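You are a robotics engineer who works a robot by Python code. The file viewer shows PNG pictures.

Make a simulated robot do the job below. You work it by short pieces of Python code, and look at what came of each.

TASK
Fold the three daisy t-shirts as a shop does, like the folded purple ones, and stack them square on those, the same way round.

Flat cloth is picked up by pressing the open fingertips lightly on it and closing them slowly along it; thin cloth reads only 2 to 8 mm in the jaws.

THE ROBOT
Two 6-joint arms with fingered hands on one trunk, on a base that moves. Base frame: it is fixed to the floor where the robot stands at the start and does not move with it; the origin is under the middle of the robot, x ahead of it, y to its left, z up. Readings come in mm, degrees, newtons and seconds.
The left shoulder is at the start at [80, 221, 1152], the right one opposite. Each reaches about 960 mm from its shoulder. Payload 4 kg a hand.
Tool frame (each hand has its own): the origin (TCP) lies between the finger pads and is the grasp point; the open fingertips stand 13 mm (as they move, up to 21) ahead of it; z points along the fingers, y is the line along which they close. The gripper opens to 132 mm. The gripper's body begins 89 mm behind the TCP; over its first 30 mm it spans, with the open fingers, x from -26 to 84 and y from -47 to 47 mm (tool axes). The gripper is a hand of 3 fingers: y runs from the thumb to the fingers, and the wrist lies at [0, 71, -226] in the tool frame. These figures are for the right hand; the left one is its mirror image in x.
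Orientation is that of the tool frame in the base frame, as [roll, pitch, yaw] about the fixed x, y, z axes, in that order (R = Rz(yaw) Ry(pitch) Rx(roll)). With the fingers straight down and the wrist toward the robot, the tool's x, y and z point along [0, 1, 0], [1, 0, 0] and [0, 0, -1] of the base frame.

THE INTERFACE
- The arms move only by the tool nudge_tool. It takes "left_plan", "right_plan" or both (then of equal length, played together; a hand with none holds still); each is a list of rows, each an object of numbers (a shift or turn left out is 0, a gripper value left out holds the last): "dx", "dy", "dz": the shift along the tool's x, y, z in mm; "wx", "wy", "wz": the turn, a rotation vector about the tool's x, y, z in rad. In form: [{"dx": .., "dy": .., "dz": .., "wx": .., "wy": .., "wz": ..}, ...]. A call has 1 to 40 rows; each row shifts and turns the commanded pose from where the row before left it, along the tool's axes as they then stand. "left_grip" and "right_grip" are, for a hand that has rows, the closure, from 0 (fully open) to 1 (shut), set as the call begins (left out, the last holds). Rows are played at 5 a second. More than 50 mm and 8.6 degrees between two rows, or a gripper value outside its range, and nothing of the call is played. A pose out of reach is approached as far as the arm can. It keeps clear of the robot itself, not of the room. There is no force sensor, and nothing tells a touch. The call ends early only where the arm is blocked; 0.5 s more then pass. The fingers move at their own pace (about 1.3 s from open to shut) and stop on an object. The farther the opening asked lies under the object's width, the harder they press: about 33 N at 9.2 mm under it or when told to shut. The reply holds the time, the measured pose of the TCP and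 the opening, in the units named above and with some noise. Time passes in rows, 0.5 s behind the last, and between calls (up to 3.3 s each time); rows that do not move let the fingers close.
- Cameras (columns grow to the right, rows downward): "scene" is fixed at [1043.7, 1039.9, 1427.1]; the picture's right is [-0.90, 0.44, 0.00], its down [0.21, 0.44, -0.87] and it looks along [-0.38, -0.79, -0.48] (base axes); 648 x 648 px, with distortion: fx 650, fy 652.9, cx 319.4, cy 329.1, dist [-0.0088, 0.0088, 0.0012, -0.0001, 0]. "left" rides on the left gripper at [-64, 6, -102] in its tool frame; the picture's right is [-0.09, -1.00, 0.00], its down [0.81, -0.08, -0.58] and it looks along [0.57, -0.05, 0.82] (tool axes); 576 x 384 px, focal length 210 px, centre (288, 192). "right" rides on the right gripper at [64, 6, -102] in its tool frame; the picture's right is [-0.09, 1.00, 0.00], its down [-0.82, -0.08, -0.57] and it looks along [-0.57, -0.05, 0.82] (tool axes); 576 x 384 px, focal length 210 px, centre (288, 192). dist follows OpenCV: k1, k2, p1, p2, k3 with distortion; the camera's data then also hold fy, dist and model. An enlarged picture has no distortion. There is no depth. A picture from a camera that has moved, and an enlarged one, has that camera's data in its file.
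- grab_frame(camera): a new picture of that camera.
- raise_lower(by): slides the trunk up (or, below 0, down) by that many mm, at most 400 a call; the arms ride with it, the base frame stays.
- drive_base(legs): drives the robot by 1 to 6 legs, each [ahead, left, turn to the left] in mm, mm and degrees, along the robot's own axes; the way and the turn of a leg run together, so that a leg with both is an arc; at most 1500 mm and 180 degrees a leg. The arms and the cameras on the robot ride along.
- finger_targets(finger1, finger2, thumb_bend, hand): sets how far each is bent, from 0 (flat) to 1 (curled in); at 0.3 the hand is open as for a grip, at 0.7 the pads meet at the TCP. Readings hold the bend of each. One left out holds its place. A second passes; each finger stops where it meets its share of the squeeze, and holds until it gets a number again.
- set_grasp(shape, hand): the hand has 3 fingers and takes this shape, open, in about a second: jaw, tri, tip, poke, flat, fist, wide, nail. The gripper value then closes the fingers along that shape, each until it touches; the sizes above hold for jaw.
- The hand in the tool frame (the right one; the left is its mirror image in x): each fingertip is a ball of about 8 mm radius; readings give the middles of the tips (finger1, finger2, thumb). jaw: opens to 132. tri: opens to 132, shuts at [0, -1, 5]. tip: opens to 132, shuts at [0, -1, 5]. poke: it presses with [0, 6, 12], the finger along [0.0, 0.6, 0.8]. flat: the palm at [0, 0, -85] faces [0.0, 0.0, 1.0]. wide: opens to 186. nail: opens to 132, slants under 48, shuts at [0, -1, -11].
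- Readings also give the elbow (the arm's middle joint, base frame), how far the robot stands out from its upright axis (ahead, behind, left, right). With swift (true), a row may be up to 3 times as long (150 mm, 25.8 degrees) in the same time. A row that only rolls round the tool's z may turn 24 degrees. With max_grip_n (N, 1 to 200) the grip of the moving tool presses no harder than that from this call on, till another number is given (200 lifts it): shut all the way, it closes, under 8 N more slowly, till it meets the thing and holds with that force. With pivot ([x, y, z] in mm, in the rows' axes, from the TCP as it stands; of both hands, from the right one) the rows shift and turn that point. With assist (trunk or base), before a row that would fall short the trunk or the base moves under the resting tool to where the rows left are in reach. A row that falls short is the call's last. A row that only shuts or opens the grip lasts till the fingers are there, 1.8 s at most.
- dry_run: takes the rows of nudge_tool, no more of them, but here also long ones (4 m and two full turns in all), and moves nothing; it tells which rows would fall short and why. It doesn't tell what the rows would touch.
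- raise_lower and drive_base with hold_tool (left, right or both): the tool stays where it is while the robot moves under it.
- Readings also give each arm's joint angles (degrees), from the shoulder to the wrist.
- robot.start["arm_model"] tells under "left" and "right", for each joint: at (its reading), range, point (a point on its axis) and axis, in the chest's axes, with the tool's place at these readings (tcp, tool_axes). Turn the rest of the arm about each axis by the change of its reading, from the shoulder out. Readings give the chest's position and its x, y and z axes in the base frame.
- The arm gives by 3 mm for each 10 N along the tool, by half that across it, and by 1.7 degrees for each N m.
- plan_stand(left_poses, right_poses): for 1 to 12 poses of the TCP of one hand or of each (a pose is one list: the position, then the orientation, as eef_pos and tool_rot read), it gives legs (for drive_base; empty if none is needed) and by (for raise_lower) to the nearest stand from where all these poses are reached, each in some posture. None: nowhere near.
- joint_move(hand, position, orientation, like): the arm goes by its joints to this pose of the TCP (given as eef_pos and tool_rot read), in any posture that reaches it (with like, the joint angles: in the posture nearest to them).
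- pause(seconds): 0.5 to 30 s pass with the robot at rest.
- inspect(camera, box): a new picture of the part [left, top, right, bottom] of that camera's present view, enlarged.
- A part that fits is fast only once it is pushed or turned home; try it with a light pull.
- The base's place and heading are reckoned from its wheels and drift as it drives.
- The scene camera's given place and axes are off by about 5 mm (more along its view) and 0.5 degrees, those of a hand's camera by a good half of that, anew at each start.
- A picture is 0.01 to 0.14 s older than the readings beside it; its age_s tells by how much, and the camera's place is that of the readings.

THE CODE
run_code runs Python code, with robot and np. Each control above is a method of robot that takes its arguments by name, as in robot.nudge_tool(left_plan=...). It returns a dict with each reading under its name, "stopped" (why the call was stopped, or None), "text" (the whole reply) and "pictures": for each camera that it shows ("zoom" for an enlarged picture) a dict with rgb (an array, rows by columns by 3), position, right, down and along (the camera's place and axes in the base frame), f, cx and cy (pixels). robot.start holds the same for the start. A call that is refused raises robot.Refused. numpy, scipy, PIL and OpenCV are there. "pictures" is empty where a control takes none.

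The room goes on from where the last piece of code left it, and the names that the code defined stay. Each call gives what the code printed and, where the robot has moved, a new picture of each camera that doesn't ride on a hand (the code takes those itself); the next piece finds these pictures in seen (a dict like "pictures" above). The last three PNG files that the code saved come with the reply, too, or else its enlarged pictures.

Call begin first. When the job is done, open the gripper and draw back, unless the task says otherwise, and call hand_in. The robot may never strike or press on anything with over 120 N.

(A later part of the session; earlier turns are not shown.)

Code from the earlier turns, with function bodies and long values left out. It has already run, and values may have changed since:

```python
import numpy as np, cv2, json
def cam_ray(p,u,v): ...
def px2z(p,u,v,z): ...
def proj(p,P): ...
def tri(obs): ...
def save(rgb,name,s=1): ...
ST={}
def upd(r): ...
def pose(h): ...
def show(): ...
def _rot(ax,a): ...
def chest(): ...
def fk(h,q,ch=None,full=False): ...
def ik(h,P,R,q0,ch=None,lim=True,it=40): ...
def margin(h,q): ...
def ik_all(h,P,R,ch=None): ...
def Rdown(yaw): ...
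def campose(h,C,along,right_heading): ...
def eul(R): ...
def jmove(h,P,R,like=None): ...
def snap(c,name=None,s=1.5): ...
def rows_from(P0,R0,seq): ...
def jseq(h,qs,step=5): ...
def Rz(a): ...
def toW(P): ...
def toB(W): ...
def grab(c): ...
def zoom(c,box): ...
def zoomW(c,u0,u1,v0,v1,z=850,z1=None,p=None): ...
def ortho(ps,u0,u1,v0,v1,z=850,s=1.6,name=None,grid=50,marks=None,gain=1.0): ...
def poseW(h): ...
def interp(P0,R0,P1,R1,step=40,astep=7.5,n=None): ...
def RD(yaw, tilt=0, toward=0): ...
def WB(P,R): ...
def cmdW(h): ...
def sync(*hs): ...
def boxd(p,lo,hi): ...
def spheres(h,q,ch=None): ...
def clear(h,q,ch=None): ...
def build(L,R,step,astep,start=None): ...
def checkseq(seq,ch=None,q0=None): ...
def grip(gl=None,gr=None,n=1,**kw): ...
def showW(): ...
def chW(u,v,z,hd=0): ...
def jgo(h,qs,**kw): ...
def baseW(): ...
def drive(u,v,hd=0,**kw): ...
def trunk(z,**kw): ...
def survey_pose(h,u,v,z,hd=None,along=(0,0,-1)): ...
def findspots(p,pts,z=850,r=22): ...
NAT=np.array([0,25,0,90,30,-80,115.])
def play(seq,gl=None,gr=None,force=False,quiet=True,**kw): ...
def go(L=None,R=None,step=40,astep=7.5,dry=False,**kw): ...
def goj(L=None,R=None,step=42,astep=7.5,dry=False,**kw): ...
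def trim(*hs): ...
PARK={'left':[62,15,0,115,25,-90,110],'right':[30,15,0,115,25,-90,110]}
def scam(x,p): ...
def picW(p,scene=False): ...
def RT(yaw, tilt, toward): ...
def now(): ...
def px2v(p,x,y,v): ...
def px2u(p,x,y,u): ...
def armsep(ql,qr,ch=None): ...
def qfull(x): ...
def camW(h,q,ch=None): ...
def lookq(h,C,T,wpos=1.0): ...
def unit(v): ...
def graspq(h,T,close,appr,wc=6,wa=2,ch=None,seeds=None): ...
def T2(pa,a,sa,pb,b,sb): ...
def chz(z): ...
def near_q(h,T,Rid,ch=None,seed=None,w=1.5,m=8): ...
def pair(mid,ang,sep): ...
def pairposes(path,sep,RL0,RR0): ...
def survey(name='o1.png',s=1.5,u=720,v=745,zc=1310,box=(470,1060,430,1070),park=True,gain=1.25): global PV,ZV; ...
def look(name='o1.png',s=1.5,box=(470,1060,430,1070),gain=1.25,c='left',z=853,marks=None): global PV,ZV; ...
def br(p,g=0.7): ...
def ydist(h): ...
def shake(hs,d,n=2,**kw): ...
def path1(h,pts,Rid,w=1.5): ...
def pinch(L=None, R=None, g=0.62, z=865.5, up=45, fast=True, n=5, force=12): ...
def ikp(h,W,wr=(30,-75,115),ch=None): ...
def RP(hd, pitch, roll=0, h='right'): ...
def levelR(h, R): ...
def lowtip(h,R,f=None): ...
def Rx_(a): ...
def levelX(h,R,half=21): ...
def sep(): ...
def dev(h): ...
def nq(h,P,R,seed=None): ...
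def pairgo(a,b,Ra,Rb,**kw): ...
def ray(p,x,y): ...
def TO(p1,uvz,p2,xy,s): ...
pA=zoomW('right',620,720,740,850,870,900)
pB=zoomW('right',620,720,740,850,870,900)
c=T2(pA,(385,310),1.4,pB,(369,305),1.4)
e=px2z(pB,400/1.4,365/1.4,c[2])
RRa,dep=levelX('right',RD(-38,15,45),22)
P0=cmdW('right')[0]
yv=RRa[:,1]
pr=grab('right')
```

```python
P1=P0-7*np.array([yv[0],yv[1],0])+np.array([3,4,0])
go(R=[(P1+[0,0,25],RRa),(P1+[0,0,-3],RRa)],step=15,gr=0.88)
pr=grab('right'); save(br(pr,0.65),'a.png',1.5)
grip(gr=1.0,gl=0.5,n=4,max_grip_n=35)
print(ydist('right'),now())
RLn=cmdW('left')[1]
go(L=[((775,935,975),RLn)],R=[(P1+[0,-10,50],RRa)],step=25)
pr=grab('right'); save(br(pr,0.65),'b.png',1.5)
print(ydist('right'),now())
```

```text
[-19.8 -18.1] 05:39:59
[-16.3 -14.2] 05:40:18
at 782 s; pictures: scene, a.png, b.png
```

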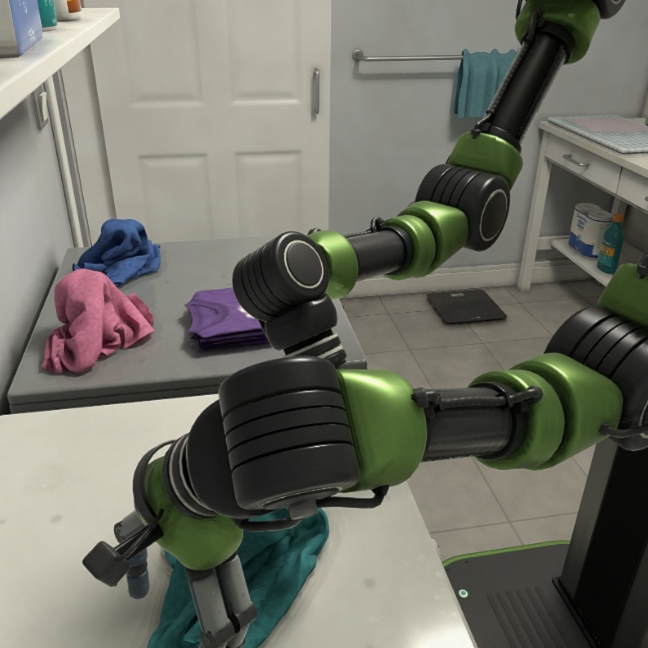

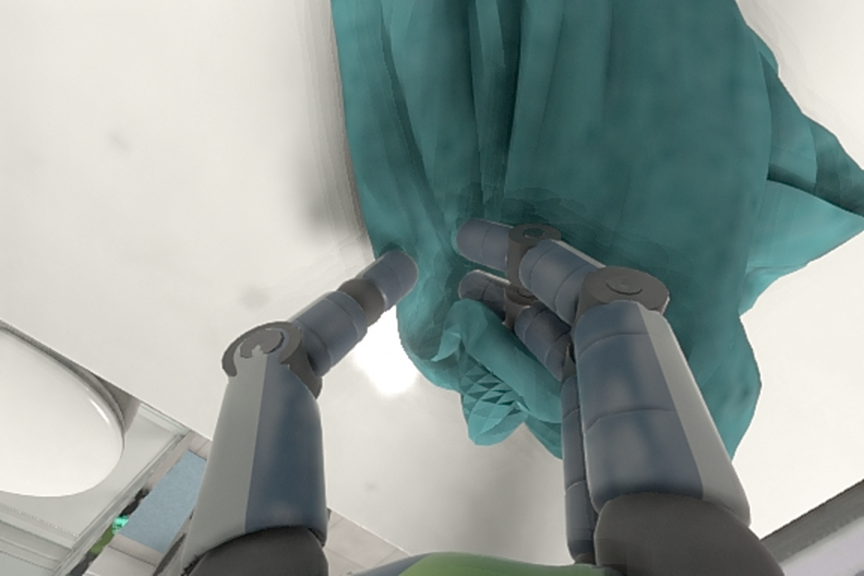

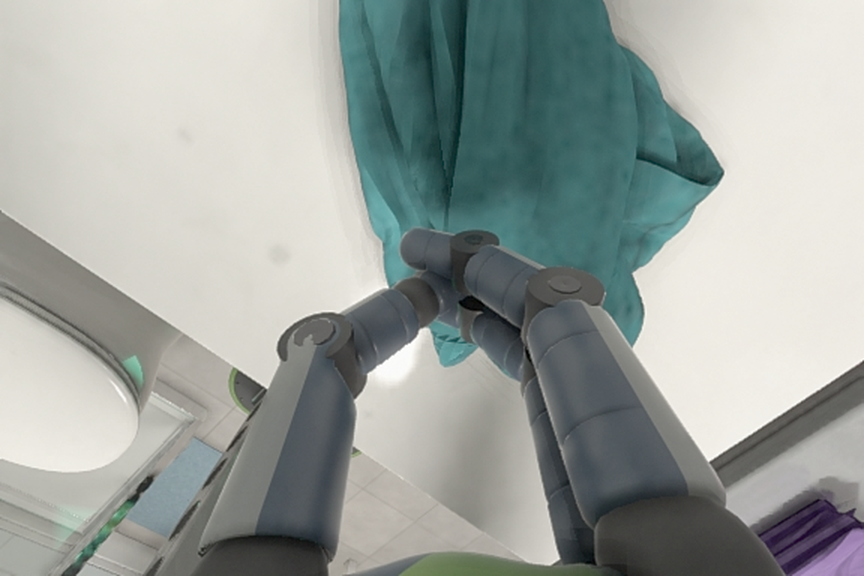

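```python
grip(gr=0.6,n=2)
goj(L=PARK['left'],R=((640,760,975),RD(-45,25,40)),gr=0.1,step=48,astep=8.3)
pr=grab('right'); pB=zoomW('right',610,760,700,880,870,900)
ortho([pr,pB],590,790,640,920,z=880,s=4,name='o1.png',grid=25,gain=1.5)
z=zoomW('scene',600,790,650,900,850,900); save(br(z,0.65),'c.png',1.4); print(now())
```

```text
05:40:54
at 788 s; pictures: scene, o1.png, c.png
```

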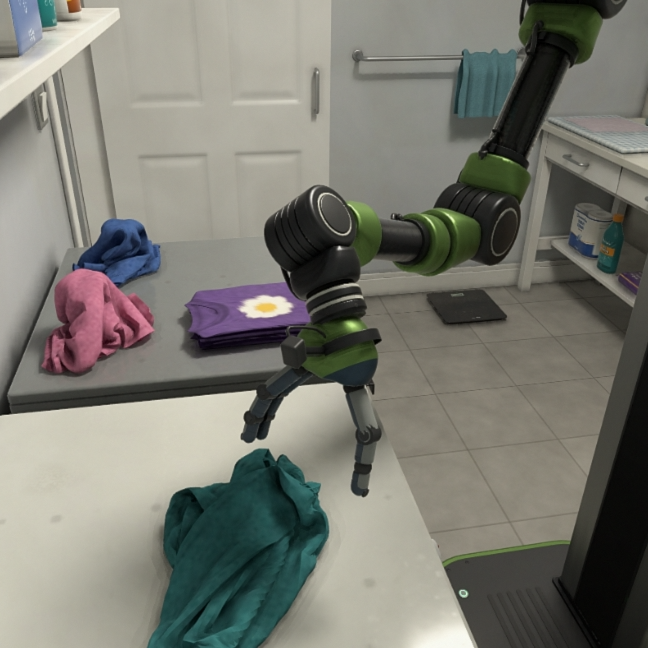

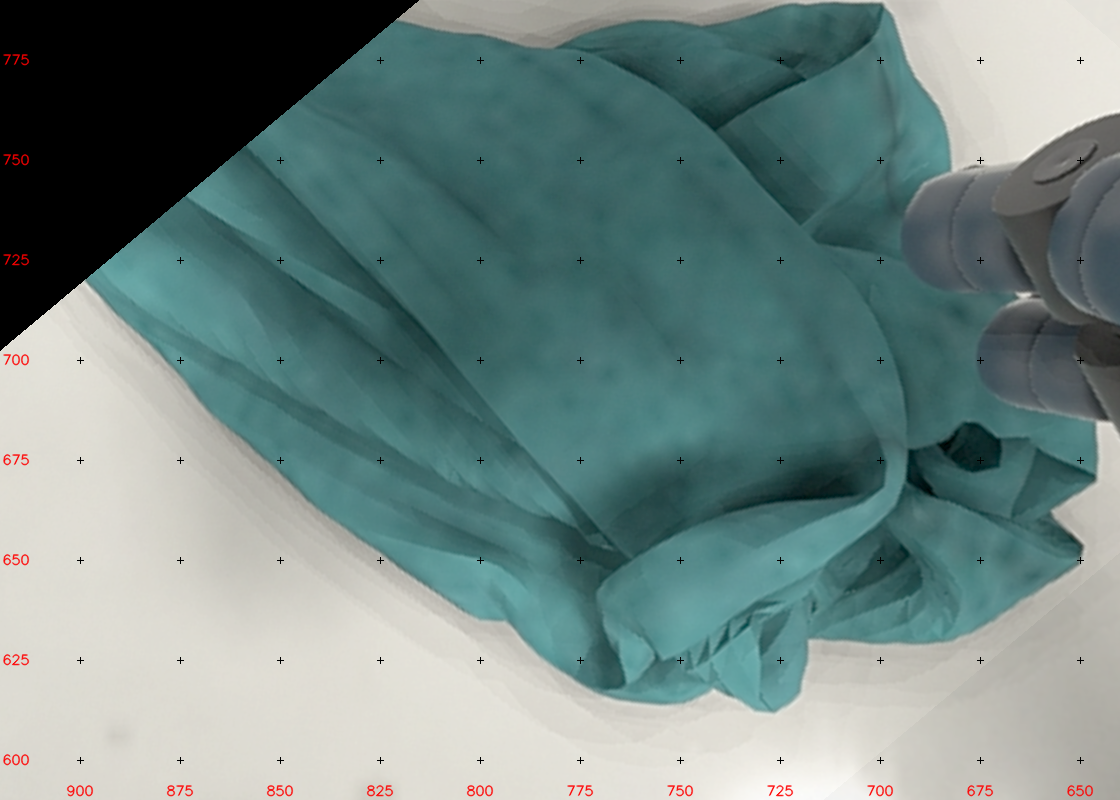

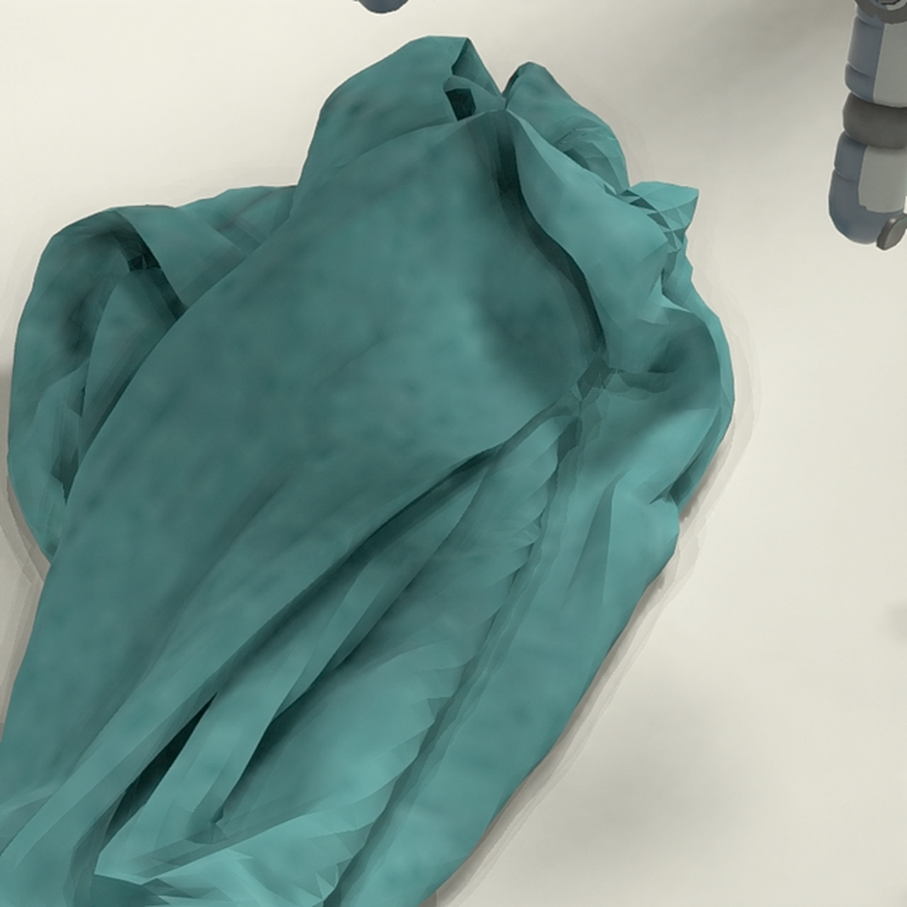

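```python
RRa,dep=levelX('right',RD(-42,6,45),22); print(dep)
go(R=[((668,803,920),RRa)],gr=0.97,max_grip_n=10)
go(R=[((670,803,873),RRa),((703,773,874),RRa)],step=15)
go(R=[((692,783,874),RRa)],step=4,gr=0.76)
go(R=[((692,783,868.5),RRa)],step=6)
pr=grab('right'); save(br(pr,0.65),'a.png',2)
z=zoomW('scene',620,770,700,860,850,920); save(br(z,0.65),'c.png',1.3); print(dev('right'),now())
```

```text
12.455277564319431
check False {'right': {'n': 7, 'err': 25.4, 'margin': (5, 1), 'clear': (64, 'thumb/tops'), 'q': [-34, 53, 0, 25, 36, -84, 68]}}
Traceback (most recent call last):
  File "code179", line 3, in <module>
    go(R=[((670,803,873),RRa),((703,773,874),RRa)],step=15)
    ~~^^^^^^^^^^^^^^^^^^^^^^^^^^^^^^^^^^^^^^^^^^^^^^^^^^^^^
  File "code19", line 27, in go
    return play(seq,**kw)
  File "code19", line 6, in play
    if not ok and not force: raise RuntimeError('not played')
                             ^^^^^^^^^^^^^^^^^^^^^^^^^^^^^^^^
RuntimeError: not played
at 790 s; pictures: scene
```

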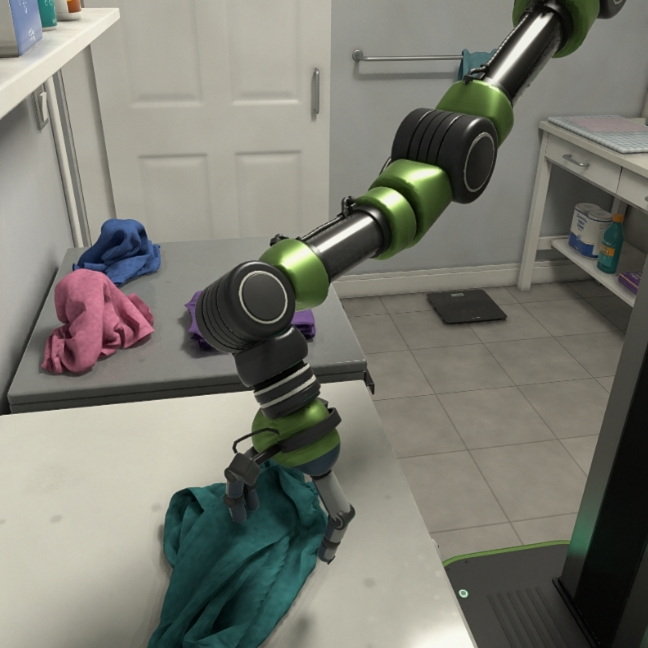

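```python
trunk(1340,hold_tool='right')
go(R=[((668,803,915),RRa)],gr=0.97,max_grip_n=15)
print(ydist('right'))
go(R=[((670,803,873),RRa),((703,773,874),RRa)],step=15)
go(R=[((692,783,874),RRa)],step=4,gr=0.76)
go(R=[((692,783,868.5),RRa)],step=6)
pr=grab('right'); save(br(pr,0.65),'a.png',2)
z=zoomW('scene',620,770,700,860,850,920); save(br(z,0.65),'c.png',1.3); print(dev('right'),now())
```

```text
[20.9 20.9]
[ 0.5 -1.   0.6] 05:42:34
at 799 s; pictures: scene, a.png, c.png
```

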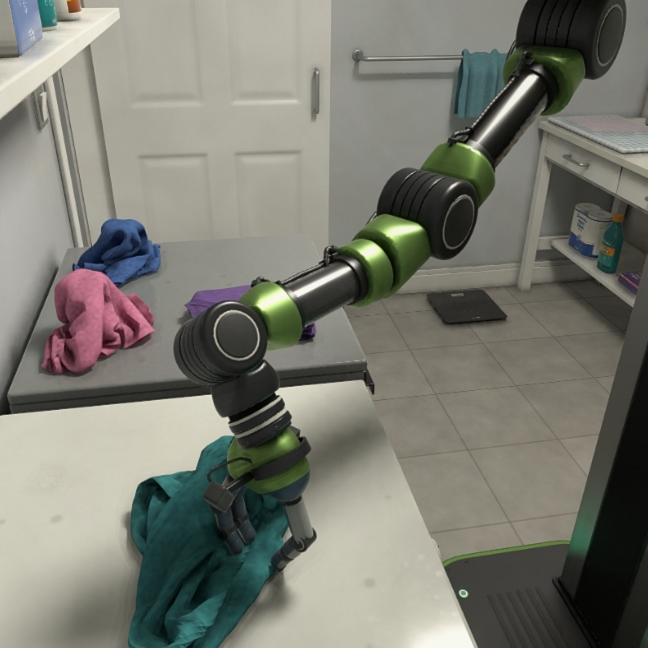

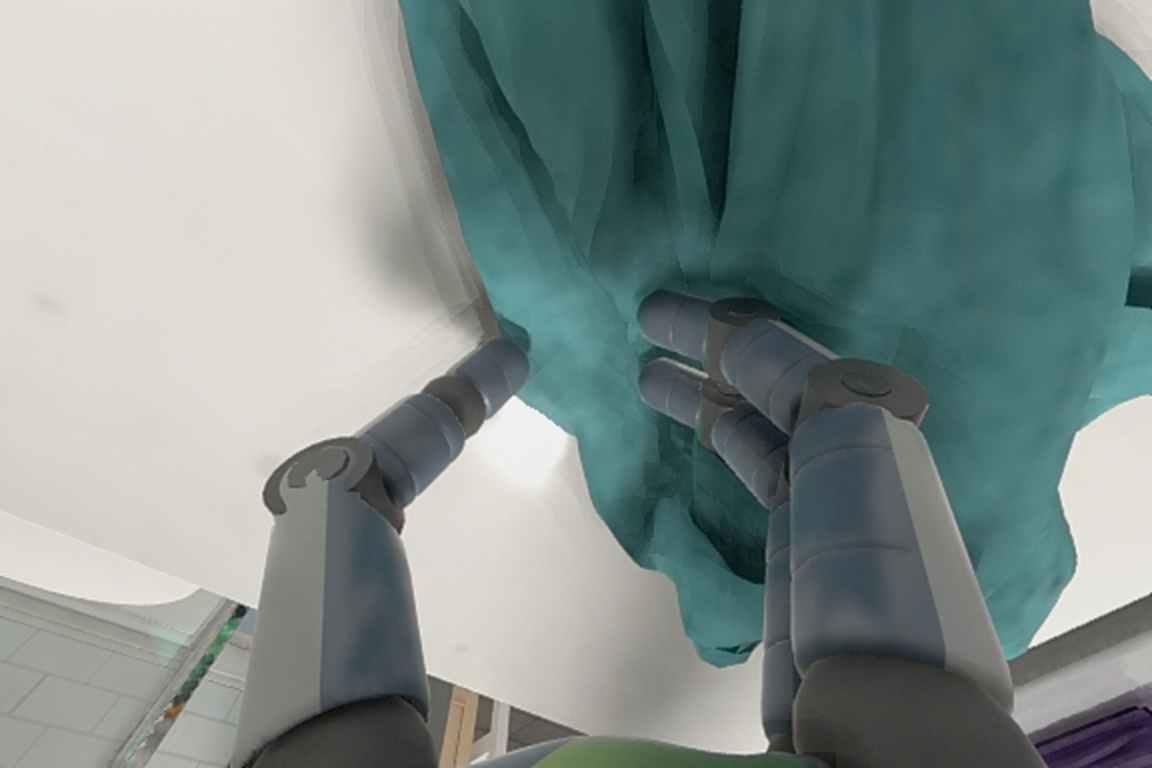

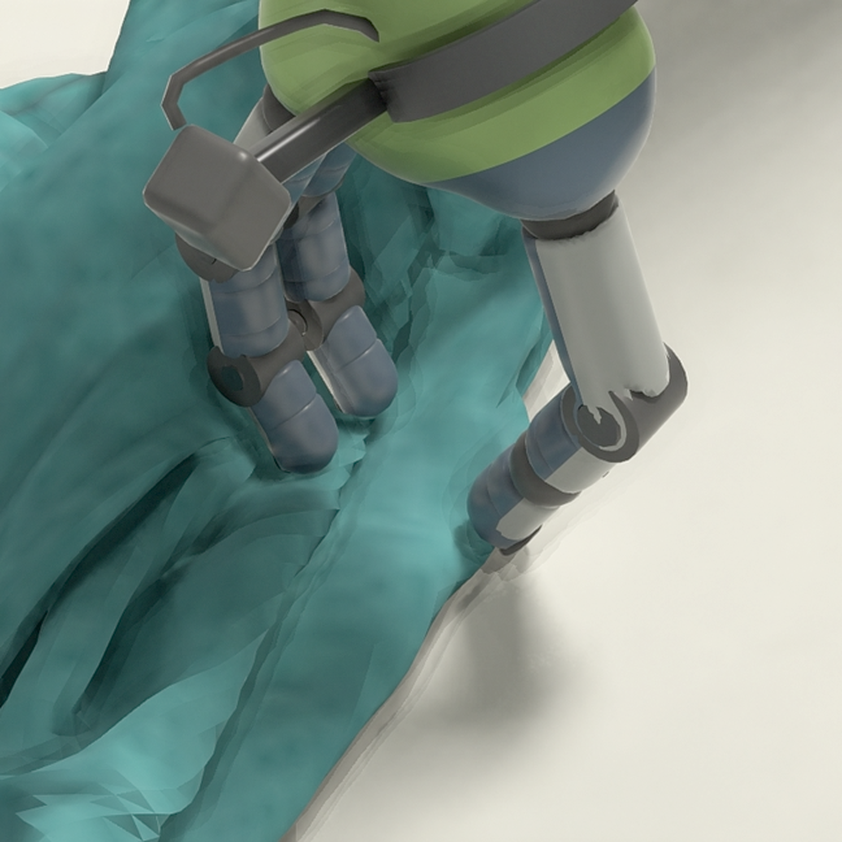

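```python
go(R=[((692,783,910),RRa)],step=20)
goj(R=((700,790,965),RD(-45,22,40)),gr=0.1)
pr=grab('right'); pB=zoomW('right',650,800,720,900,870,890)
ortho([pr,pB],620,820,660,930,z=872,s=4,name='o1.png',grid=25,gain=1.5)
z=zoomW('scene',640,820,680,900,850,900); save(br(z,0.65),'c.png',1.4); print(now())
```

```text
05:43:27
at 801 s; pictures: scene, o1.png, c.png
```

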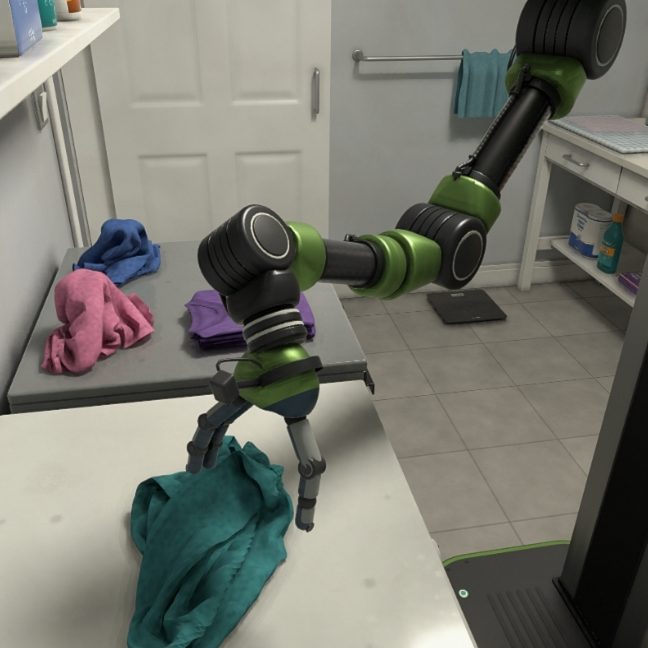

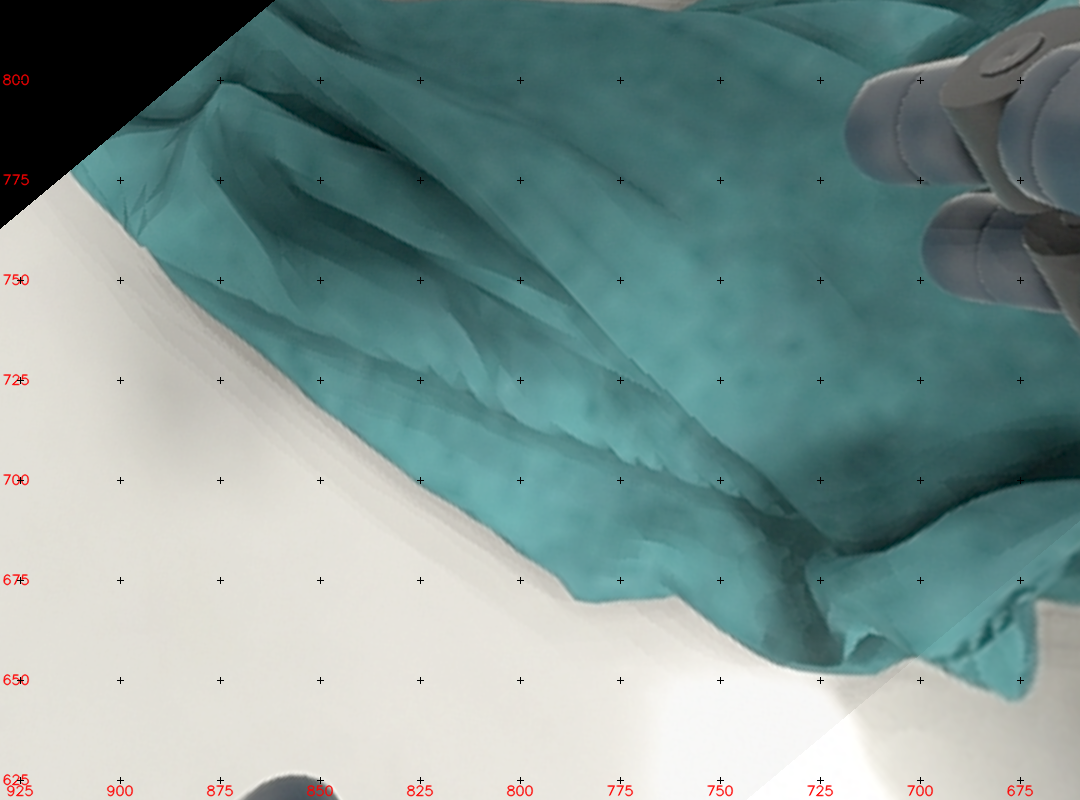

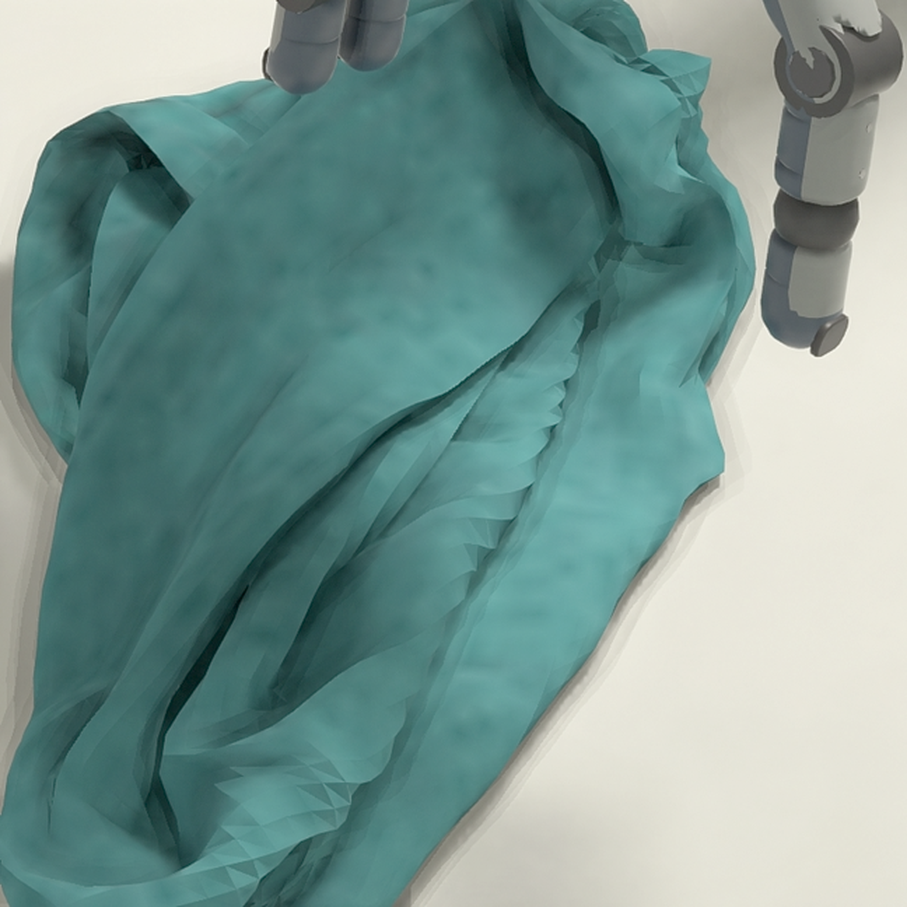

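```python
goj(R=((720,690,985),RD(-60,20,40)),gr=0.1)
pA=zoomW('right',680,830,650,800,860,900)
goj(R=((760,650,965),RD(-75,20,60)))
pB=zoomW('right',680,830,650,800,860,900)
save(np.hstack([br(pA,0.65),br(pB,0.65)]),'a.png',1.4)
ortho([pA],640,840,620,820,z=885,s=4.5,name='o1.png',grid=25,gain=1.5)
```

```text
at 803 s; pictures: scene, a.png, o1.png
```

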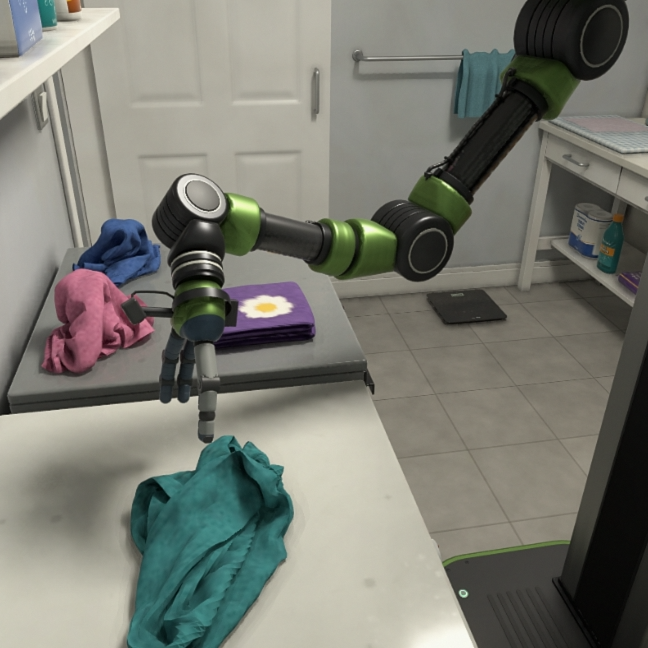

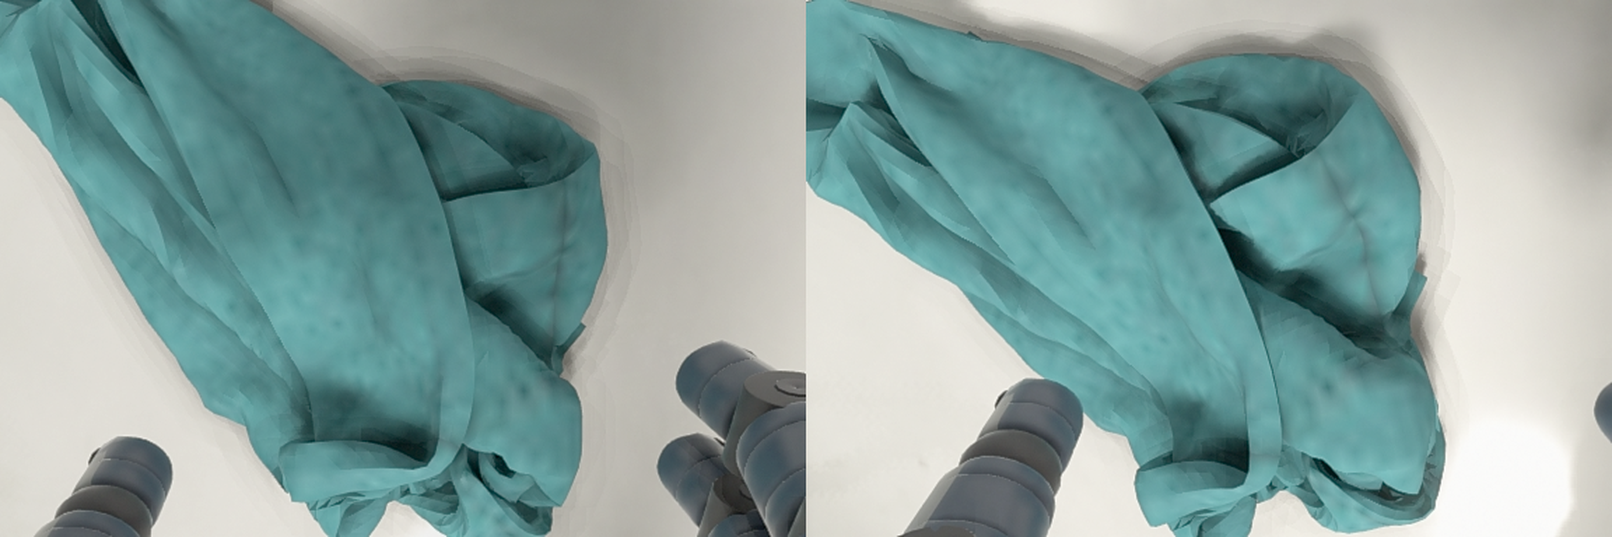

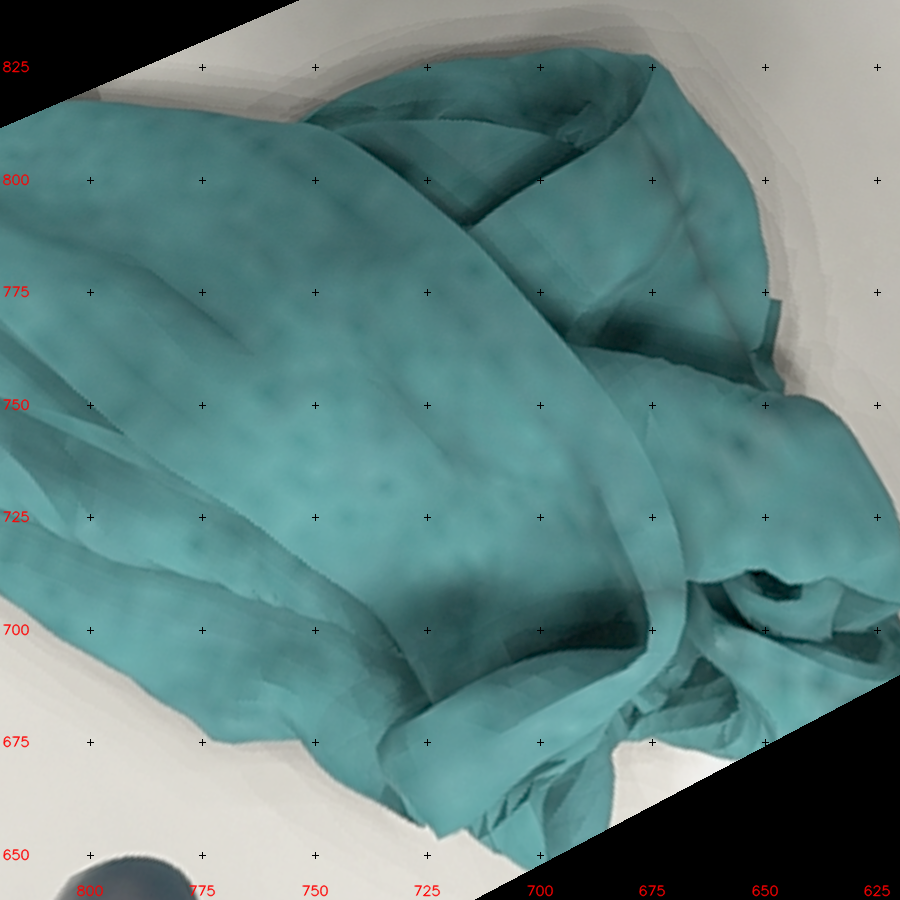

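```python
c=T2(pA,(440,437),1.4,pB,(443,432),1.4)
c=T2(pA,(463,446),1.4,pB,(475,446),1.4)
RRa=RD(-88,22,85)
for yl,tl,twl in [(150,25,-30),(140,30,-40),(130,30,-30),(160,30,-60)]:
    A,da=levelX('left',RD(yl,tl,twl),22)
    ql,el=ik('left',*WB((682,772,866),A),NAT); qr,er=ik('right',*WB((728,678,893),RRa),NAT)
    print((yl,tl,twl),round(el,4),round(er,4),ql,armsep(ql,qr),da)
```

```text
[717.4 681.2 913.2] [3.6, 3.6]
[716.3 670.9 910.9] [1.8, 1.8]
(150, 25, -30) 0.0001 0.0 [  3.4  13.1   0.  101.4  21.1 -80.3 149.4] (10, 'hand/thumb') 12.5
(140, 30, -40) 0.0 0.0 [  6.4  11.9   0.  101.8  31.3 -80.7 137.7] (18, 'thumb/thumb') 14.400302481861331
(130, 30, -30) 0.0 0.0 [  3.7   9.3   0.  105.1  27.9 -79.4 128.3] (13, 'thumb/thumb') 15.793850070952217
(160, 30, -60) 0.0 0.0 [ 10.   18.1   0.   92.5  34.2 -84.6 157.3] (34, 'hand/thumb') 15.702168712500466
at 803 s; pictures: none, as the robot has not moved
```

```python
RLa,da=levelX('left',RD(158,28,-60),22)
pinch(L=(680,777,RLa,851+da+1.5),R=(728,676,RRa,905),g=0.76,up=50,n=4,force=20)
go(L=[((672,778,875),RLa),((645,770,872),RLa)],R=[((745,668,935),RRa),((790,640,925),RRa)],step=20)
print(sep(),dev('left'),dev('right'),ydist('left'),ydist('right'),now())
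pl=grab('left'); pr=grab('right')
save(np.hstack([br(pl,0.7),br(pr,0.7)]),'a.png',1.4)
z=zoomW('scene',620,840,620,900,850,920); save(br(z,0.65),'c.png',1.4)
```

```text
left [681.5 778.5 870.4] [14.2 12.4] 0.0
right [728.6 675.  905. ] [ 8.6 12.3] 0.0
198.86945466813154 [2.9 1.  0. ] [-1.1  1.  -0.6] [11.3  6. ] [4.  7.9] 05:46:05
at 813 s; pictures: scene, a.png, c.png
```

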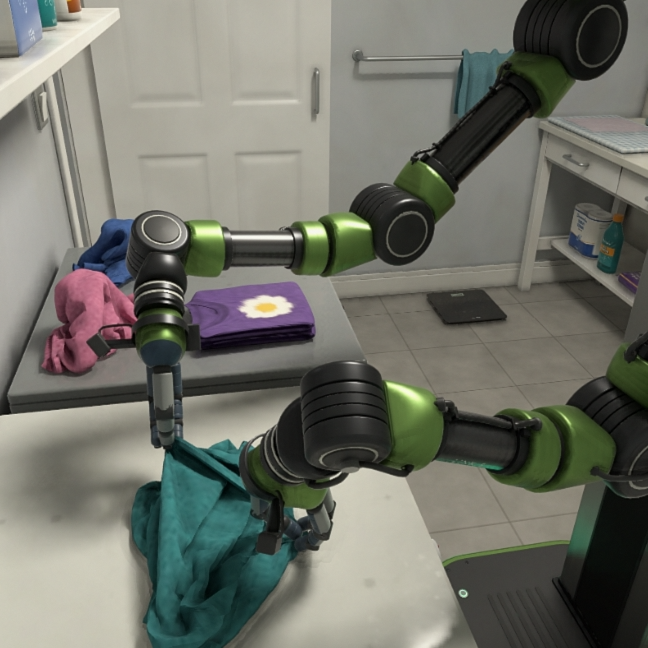

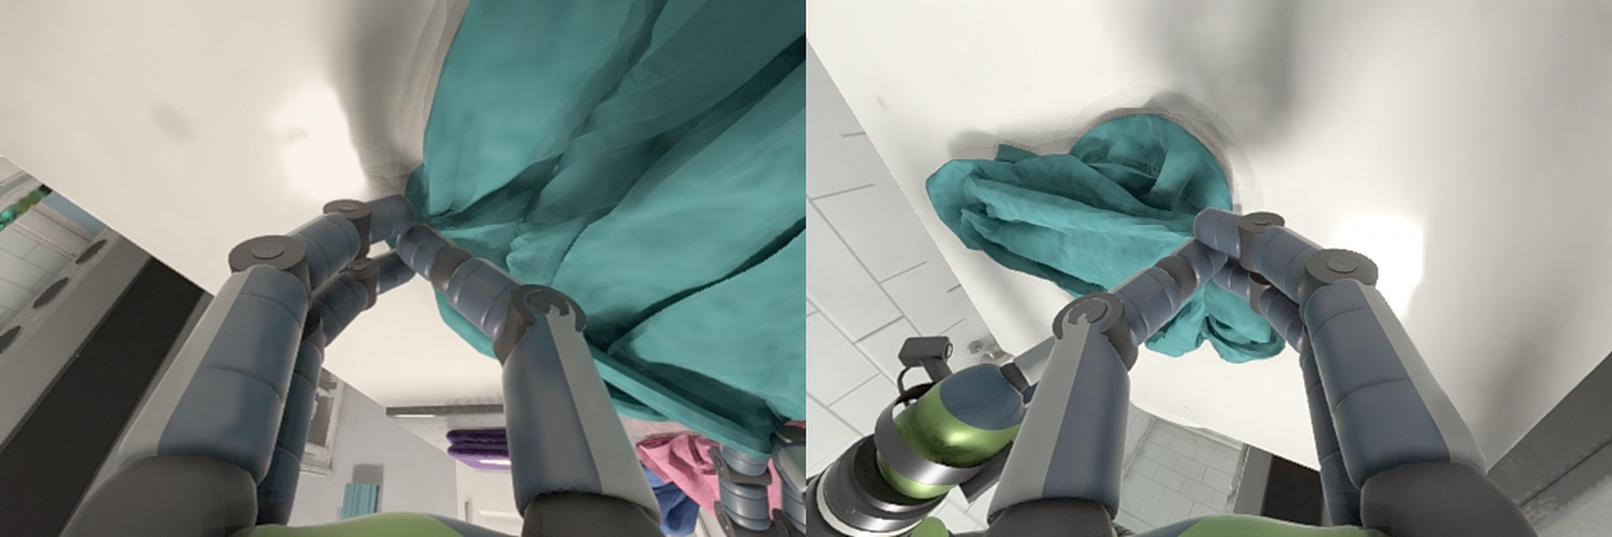

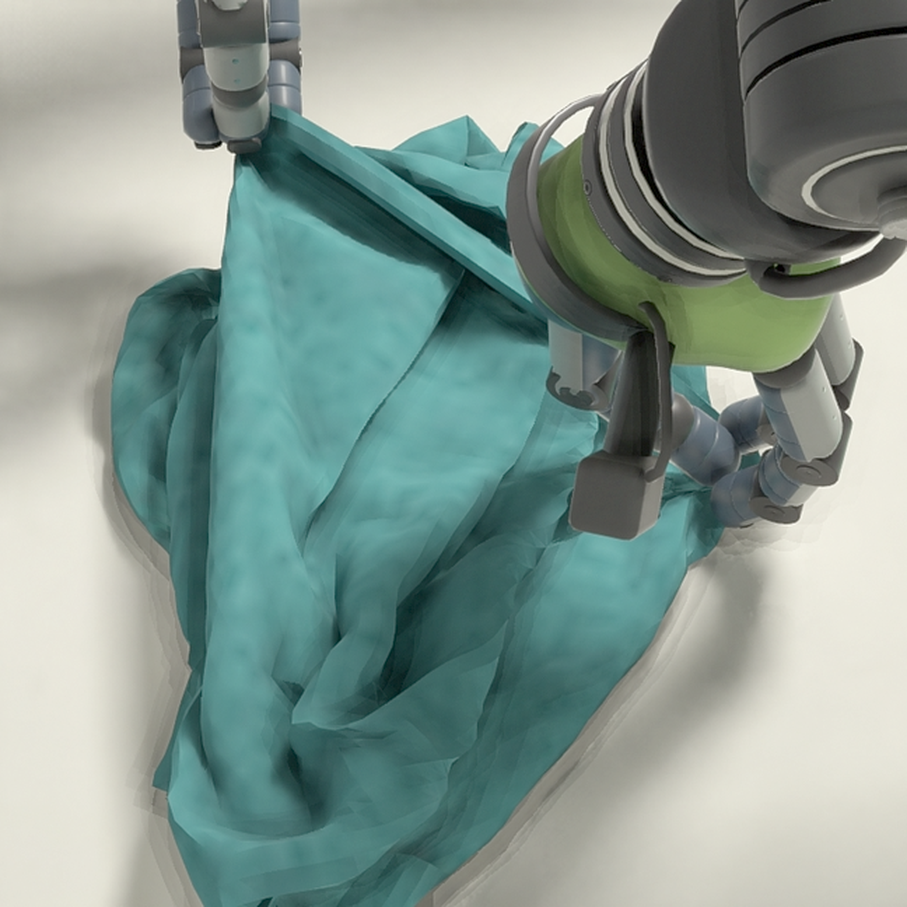

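```python
go(L=[((628,738,878),RLa)],R=[((785,625,905),RRa)],step=20)
grip(gl=0.6,n=2)
go(L=[((620,745,950),RLa)],step=30)
goj(L=((680,770,985),RD(130,25,-30)),gl=0.1)
pl=grab('left'); pA=zoomW('left',640,800,650,820,860,890)
ortho([pl,pA],600,840,600,900,z=872,s=3.6,name='o1.png',grid=25,gain=1.5); print(now())
```

```text
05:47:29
at 818 s; pictures: scene, o1.png
```

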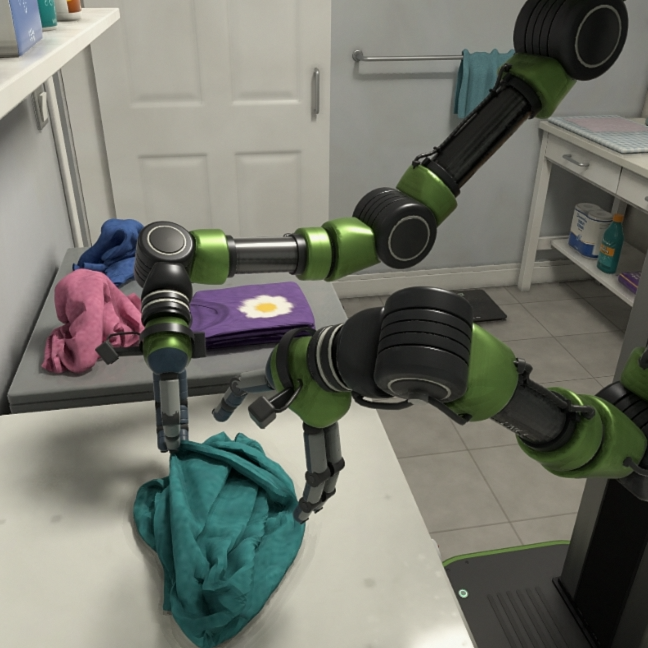

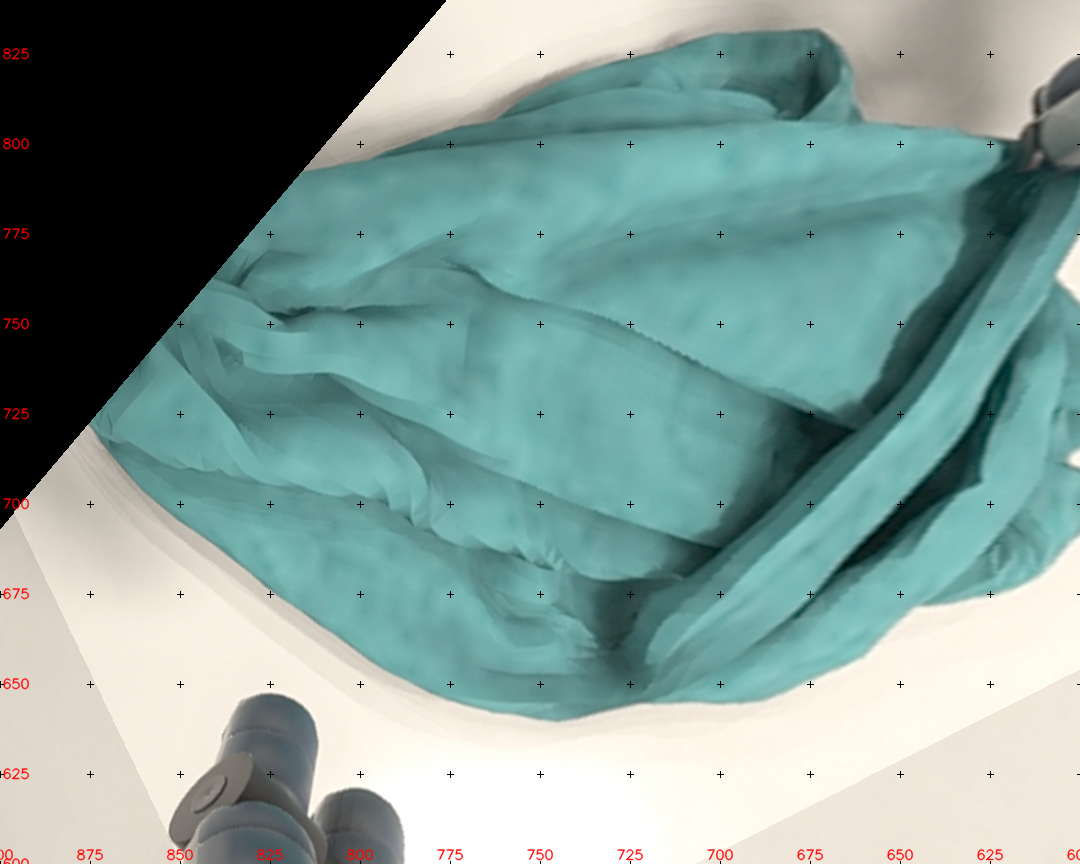

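```python
RLa,da=levelX('left',RD(158,6,-100),21)
ql,el=ik('left',*WB((708,720,868),RLa),NAT); s=armsep(ql,np.array(ST['right_joint angles'])); print(s); assert s[0]>0
goj(L=((708,722,920),RLa),gl=0.8)
go(L=[((708,720,851+da+3.5),RLa)],step=18)
pl=grab('left'); save(br(pl,0.7),'a.png',1.5)
grip(gl=1.0,n=4,max_grip_n=20)
print(ydist('left'),dev('left'))
r0=dev('right')
for P in [(708,740,930),(705,780,1040),(705,810,1090)]:
    go(L=[(P,RD(145,8,0))],step=28)
    print(P,round(sep()),dev('left'),dev('right'),ydist('left'),ydist('right'),now())
    if np.linalg.norm(dev('right')-r0)>3.5: break
pl=grab('left'); save(br(pl,0.7),'b.png',1.5)
z=zoomW('scene',620,880,560,880,850,1120); save(br(z,0.7),'c.png',1.3)
```

```text
(23, 'hand/thumb')
dev left [2.7 0.5 4.3]
[25.9 23. ] [2.9 0.9 3.5]
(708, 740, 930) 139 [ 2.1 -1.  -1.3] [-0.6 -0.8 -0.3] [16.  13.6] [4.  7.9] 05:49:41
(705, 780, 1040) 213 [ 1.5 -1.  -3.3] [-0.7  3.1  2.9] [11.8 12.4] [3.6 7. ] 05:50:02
at 827 s; pictures: scene, a.png, b.png, c.png
```

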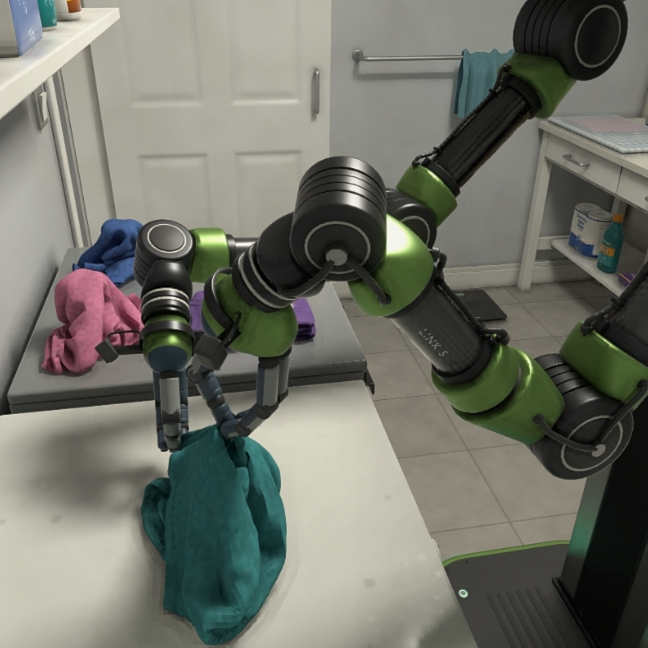

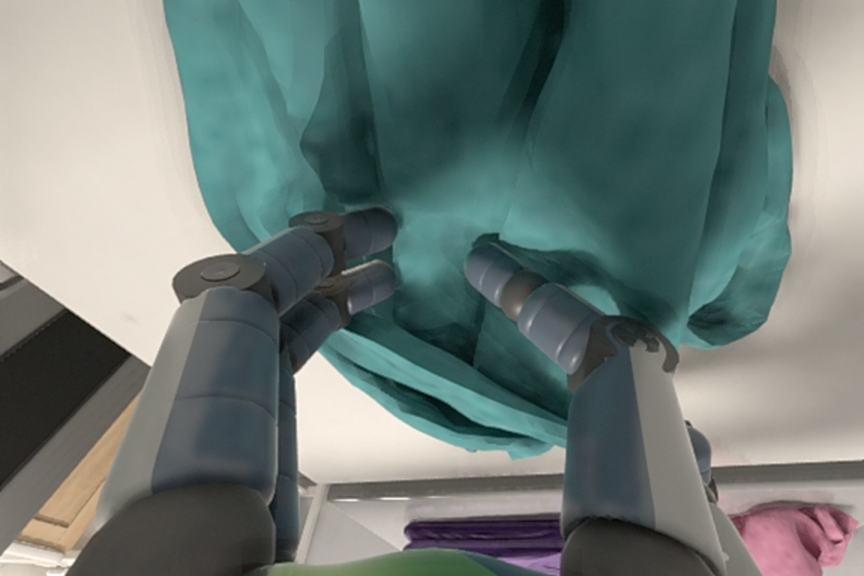

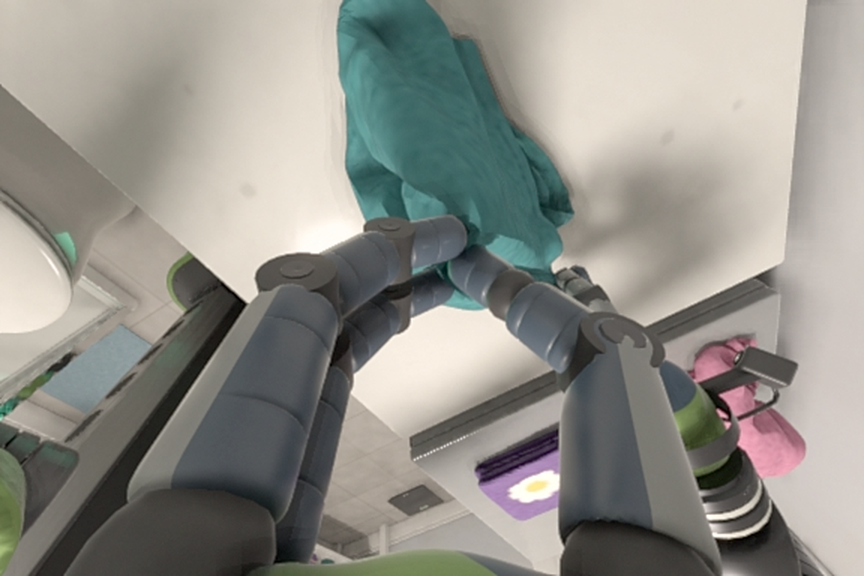

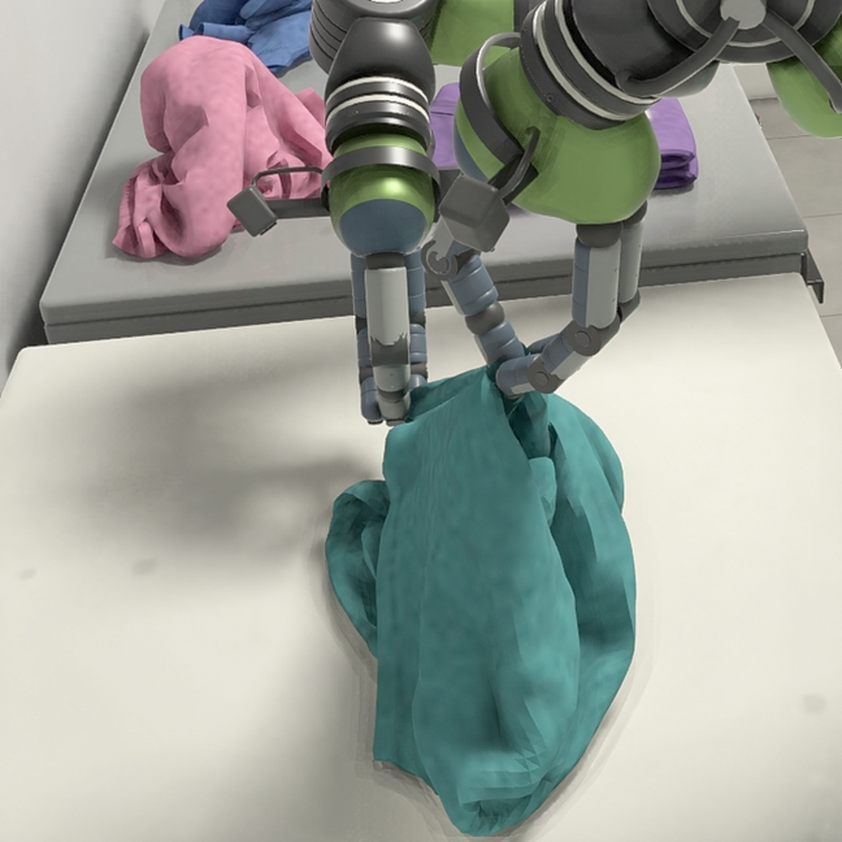

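```python
Rn=cmdW('right')[1]
grip(gr=0.55,n=2)
go(R=[((790,590,975),Rn)],step=30)
goj(R=PARK['right'],L=((700,780,1120),RD(135,20,0)),step=48,astep=8.3)
trunk(1540)
shake(['left'],(0,0,-110),3)
print(ydist('left'),now())
z=zoomW('scene',600,800,700,860,880,1330); i1=br(z,0.7)
Rr=RP(62,2,0,'right'); P=np.array([600,570,1110.])
q,_,e,a=near_q('right',P,Rr,None,NAT); goj(R=q,gr=0.1,step=48,astep=8.3)
pr=grab('right'); save(br(pr,0.65),'b.png',2); save(i1,'c.png',1.5)
```

```text
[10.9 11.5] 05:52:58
at 845 s; pictures: scene, b.png, c.png
```

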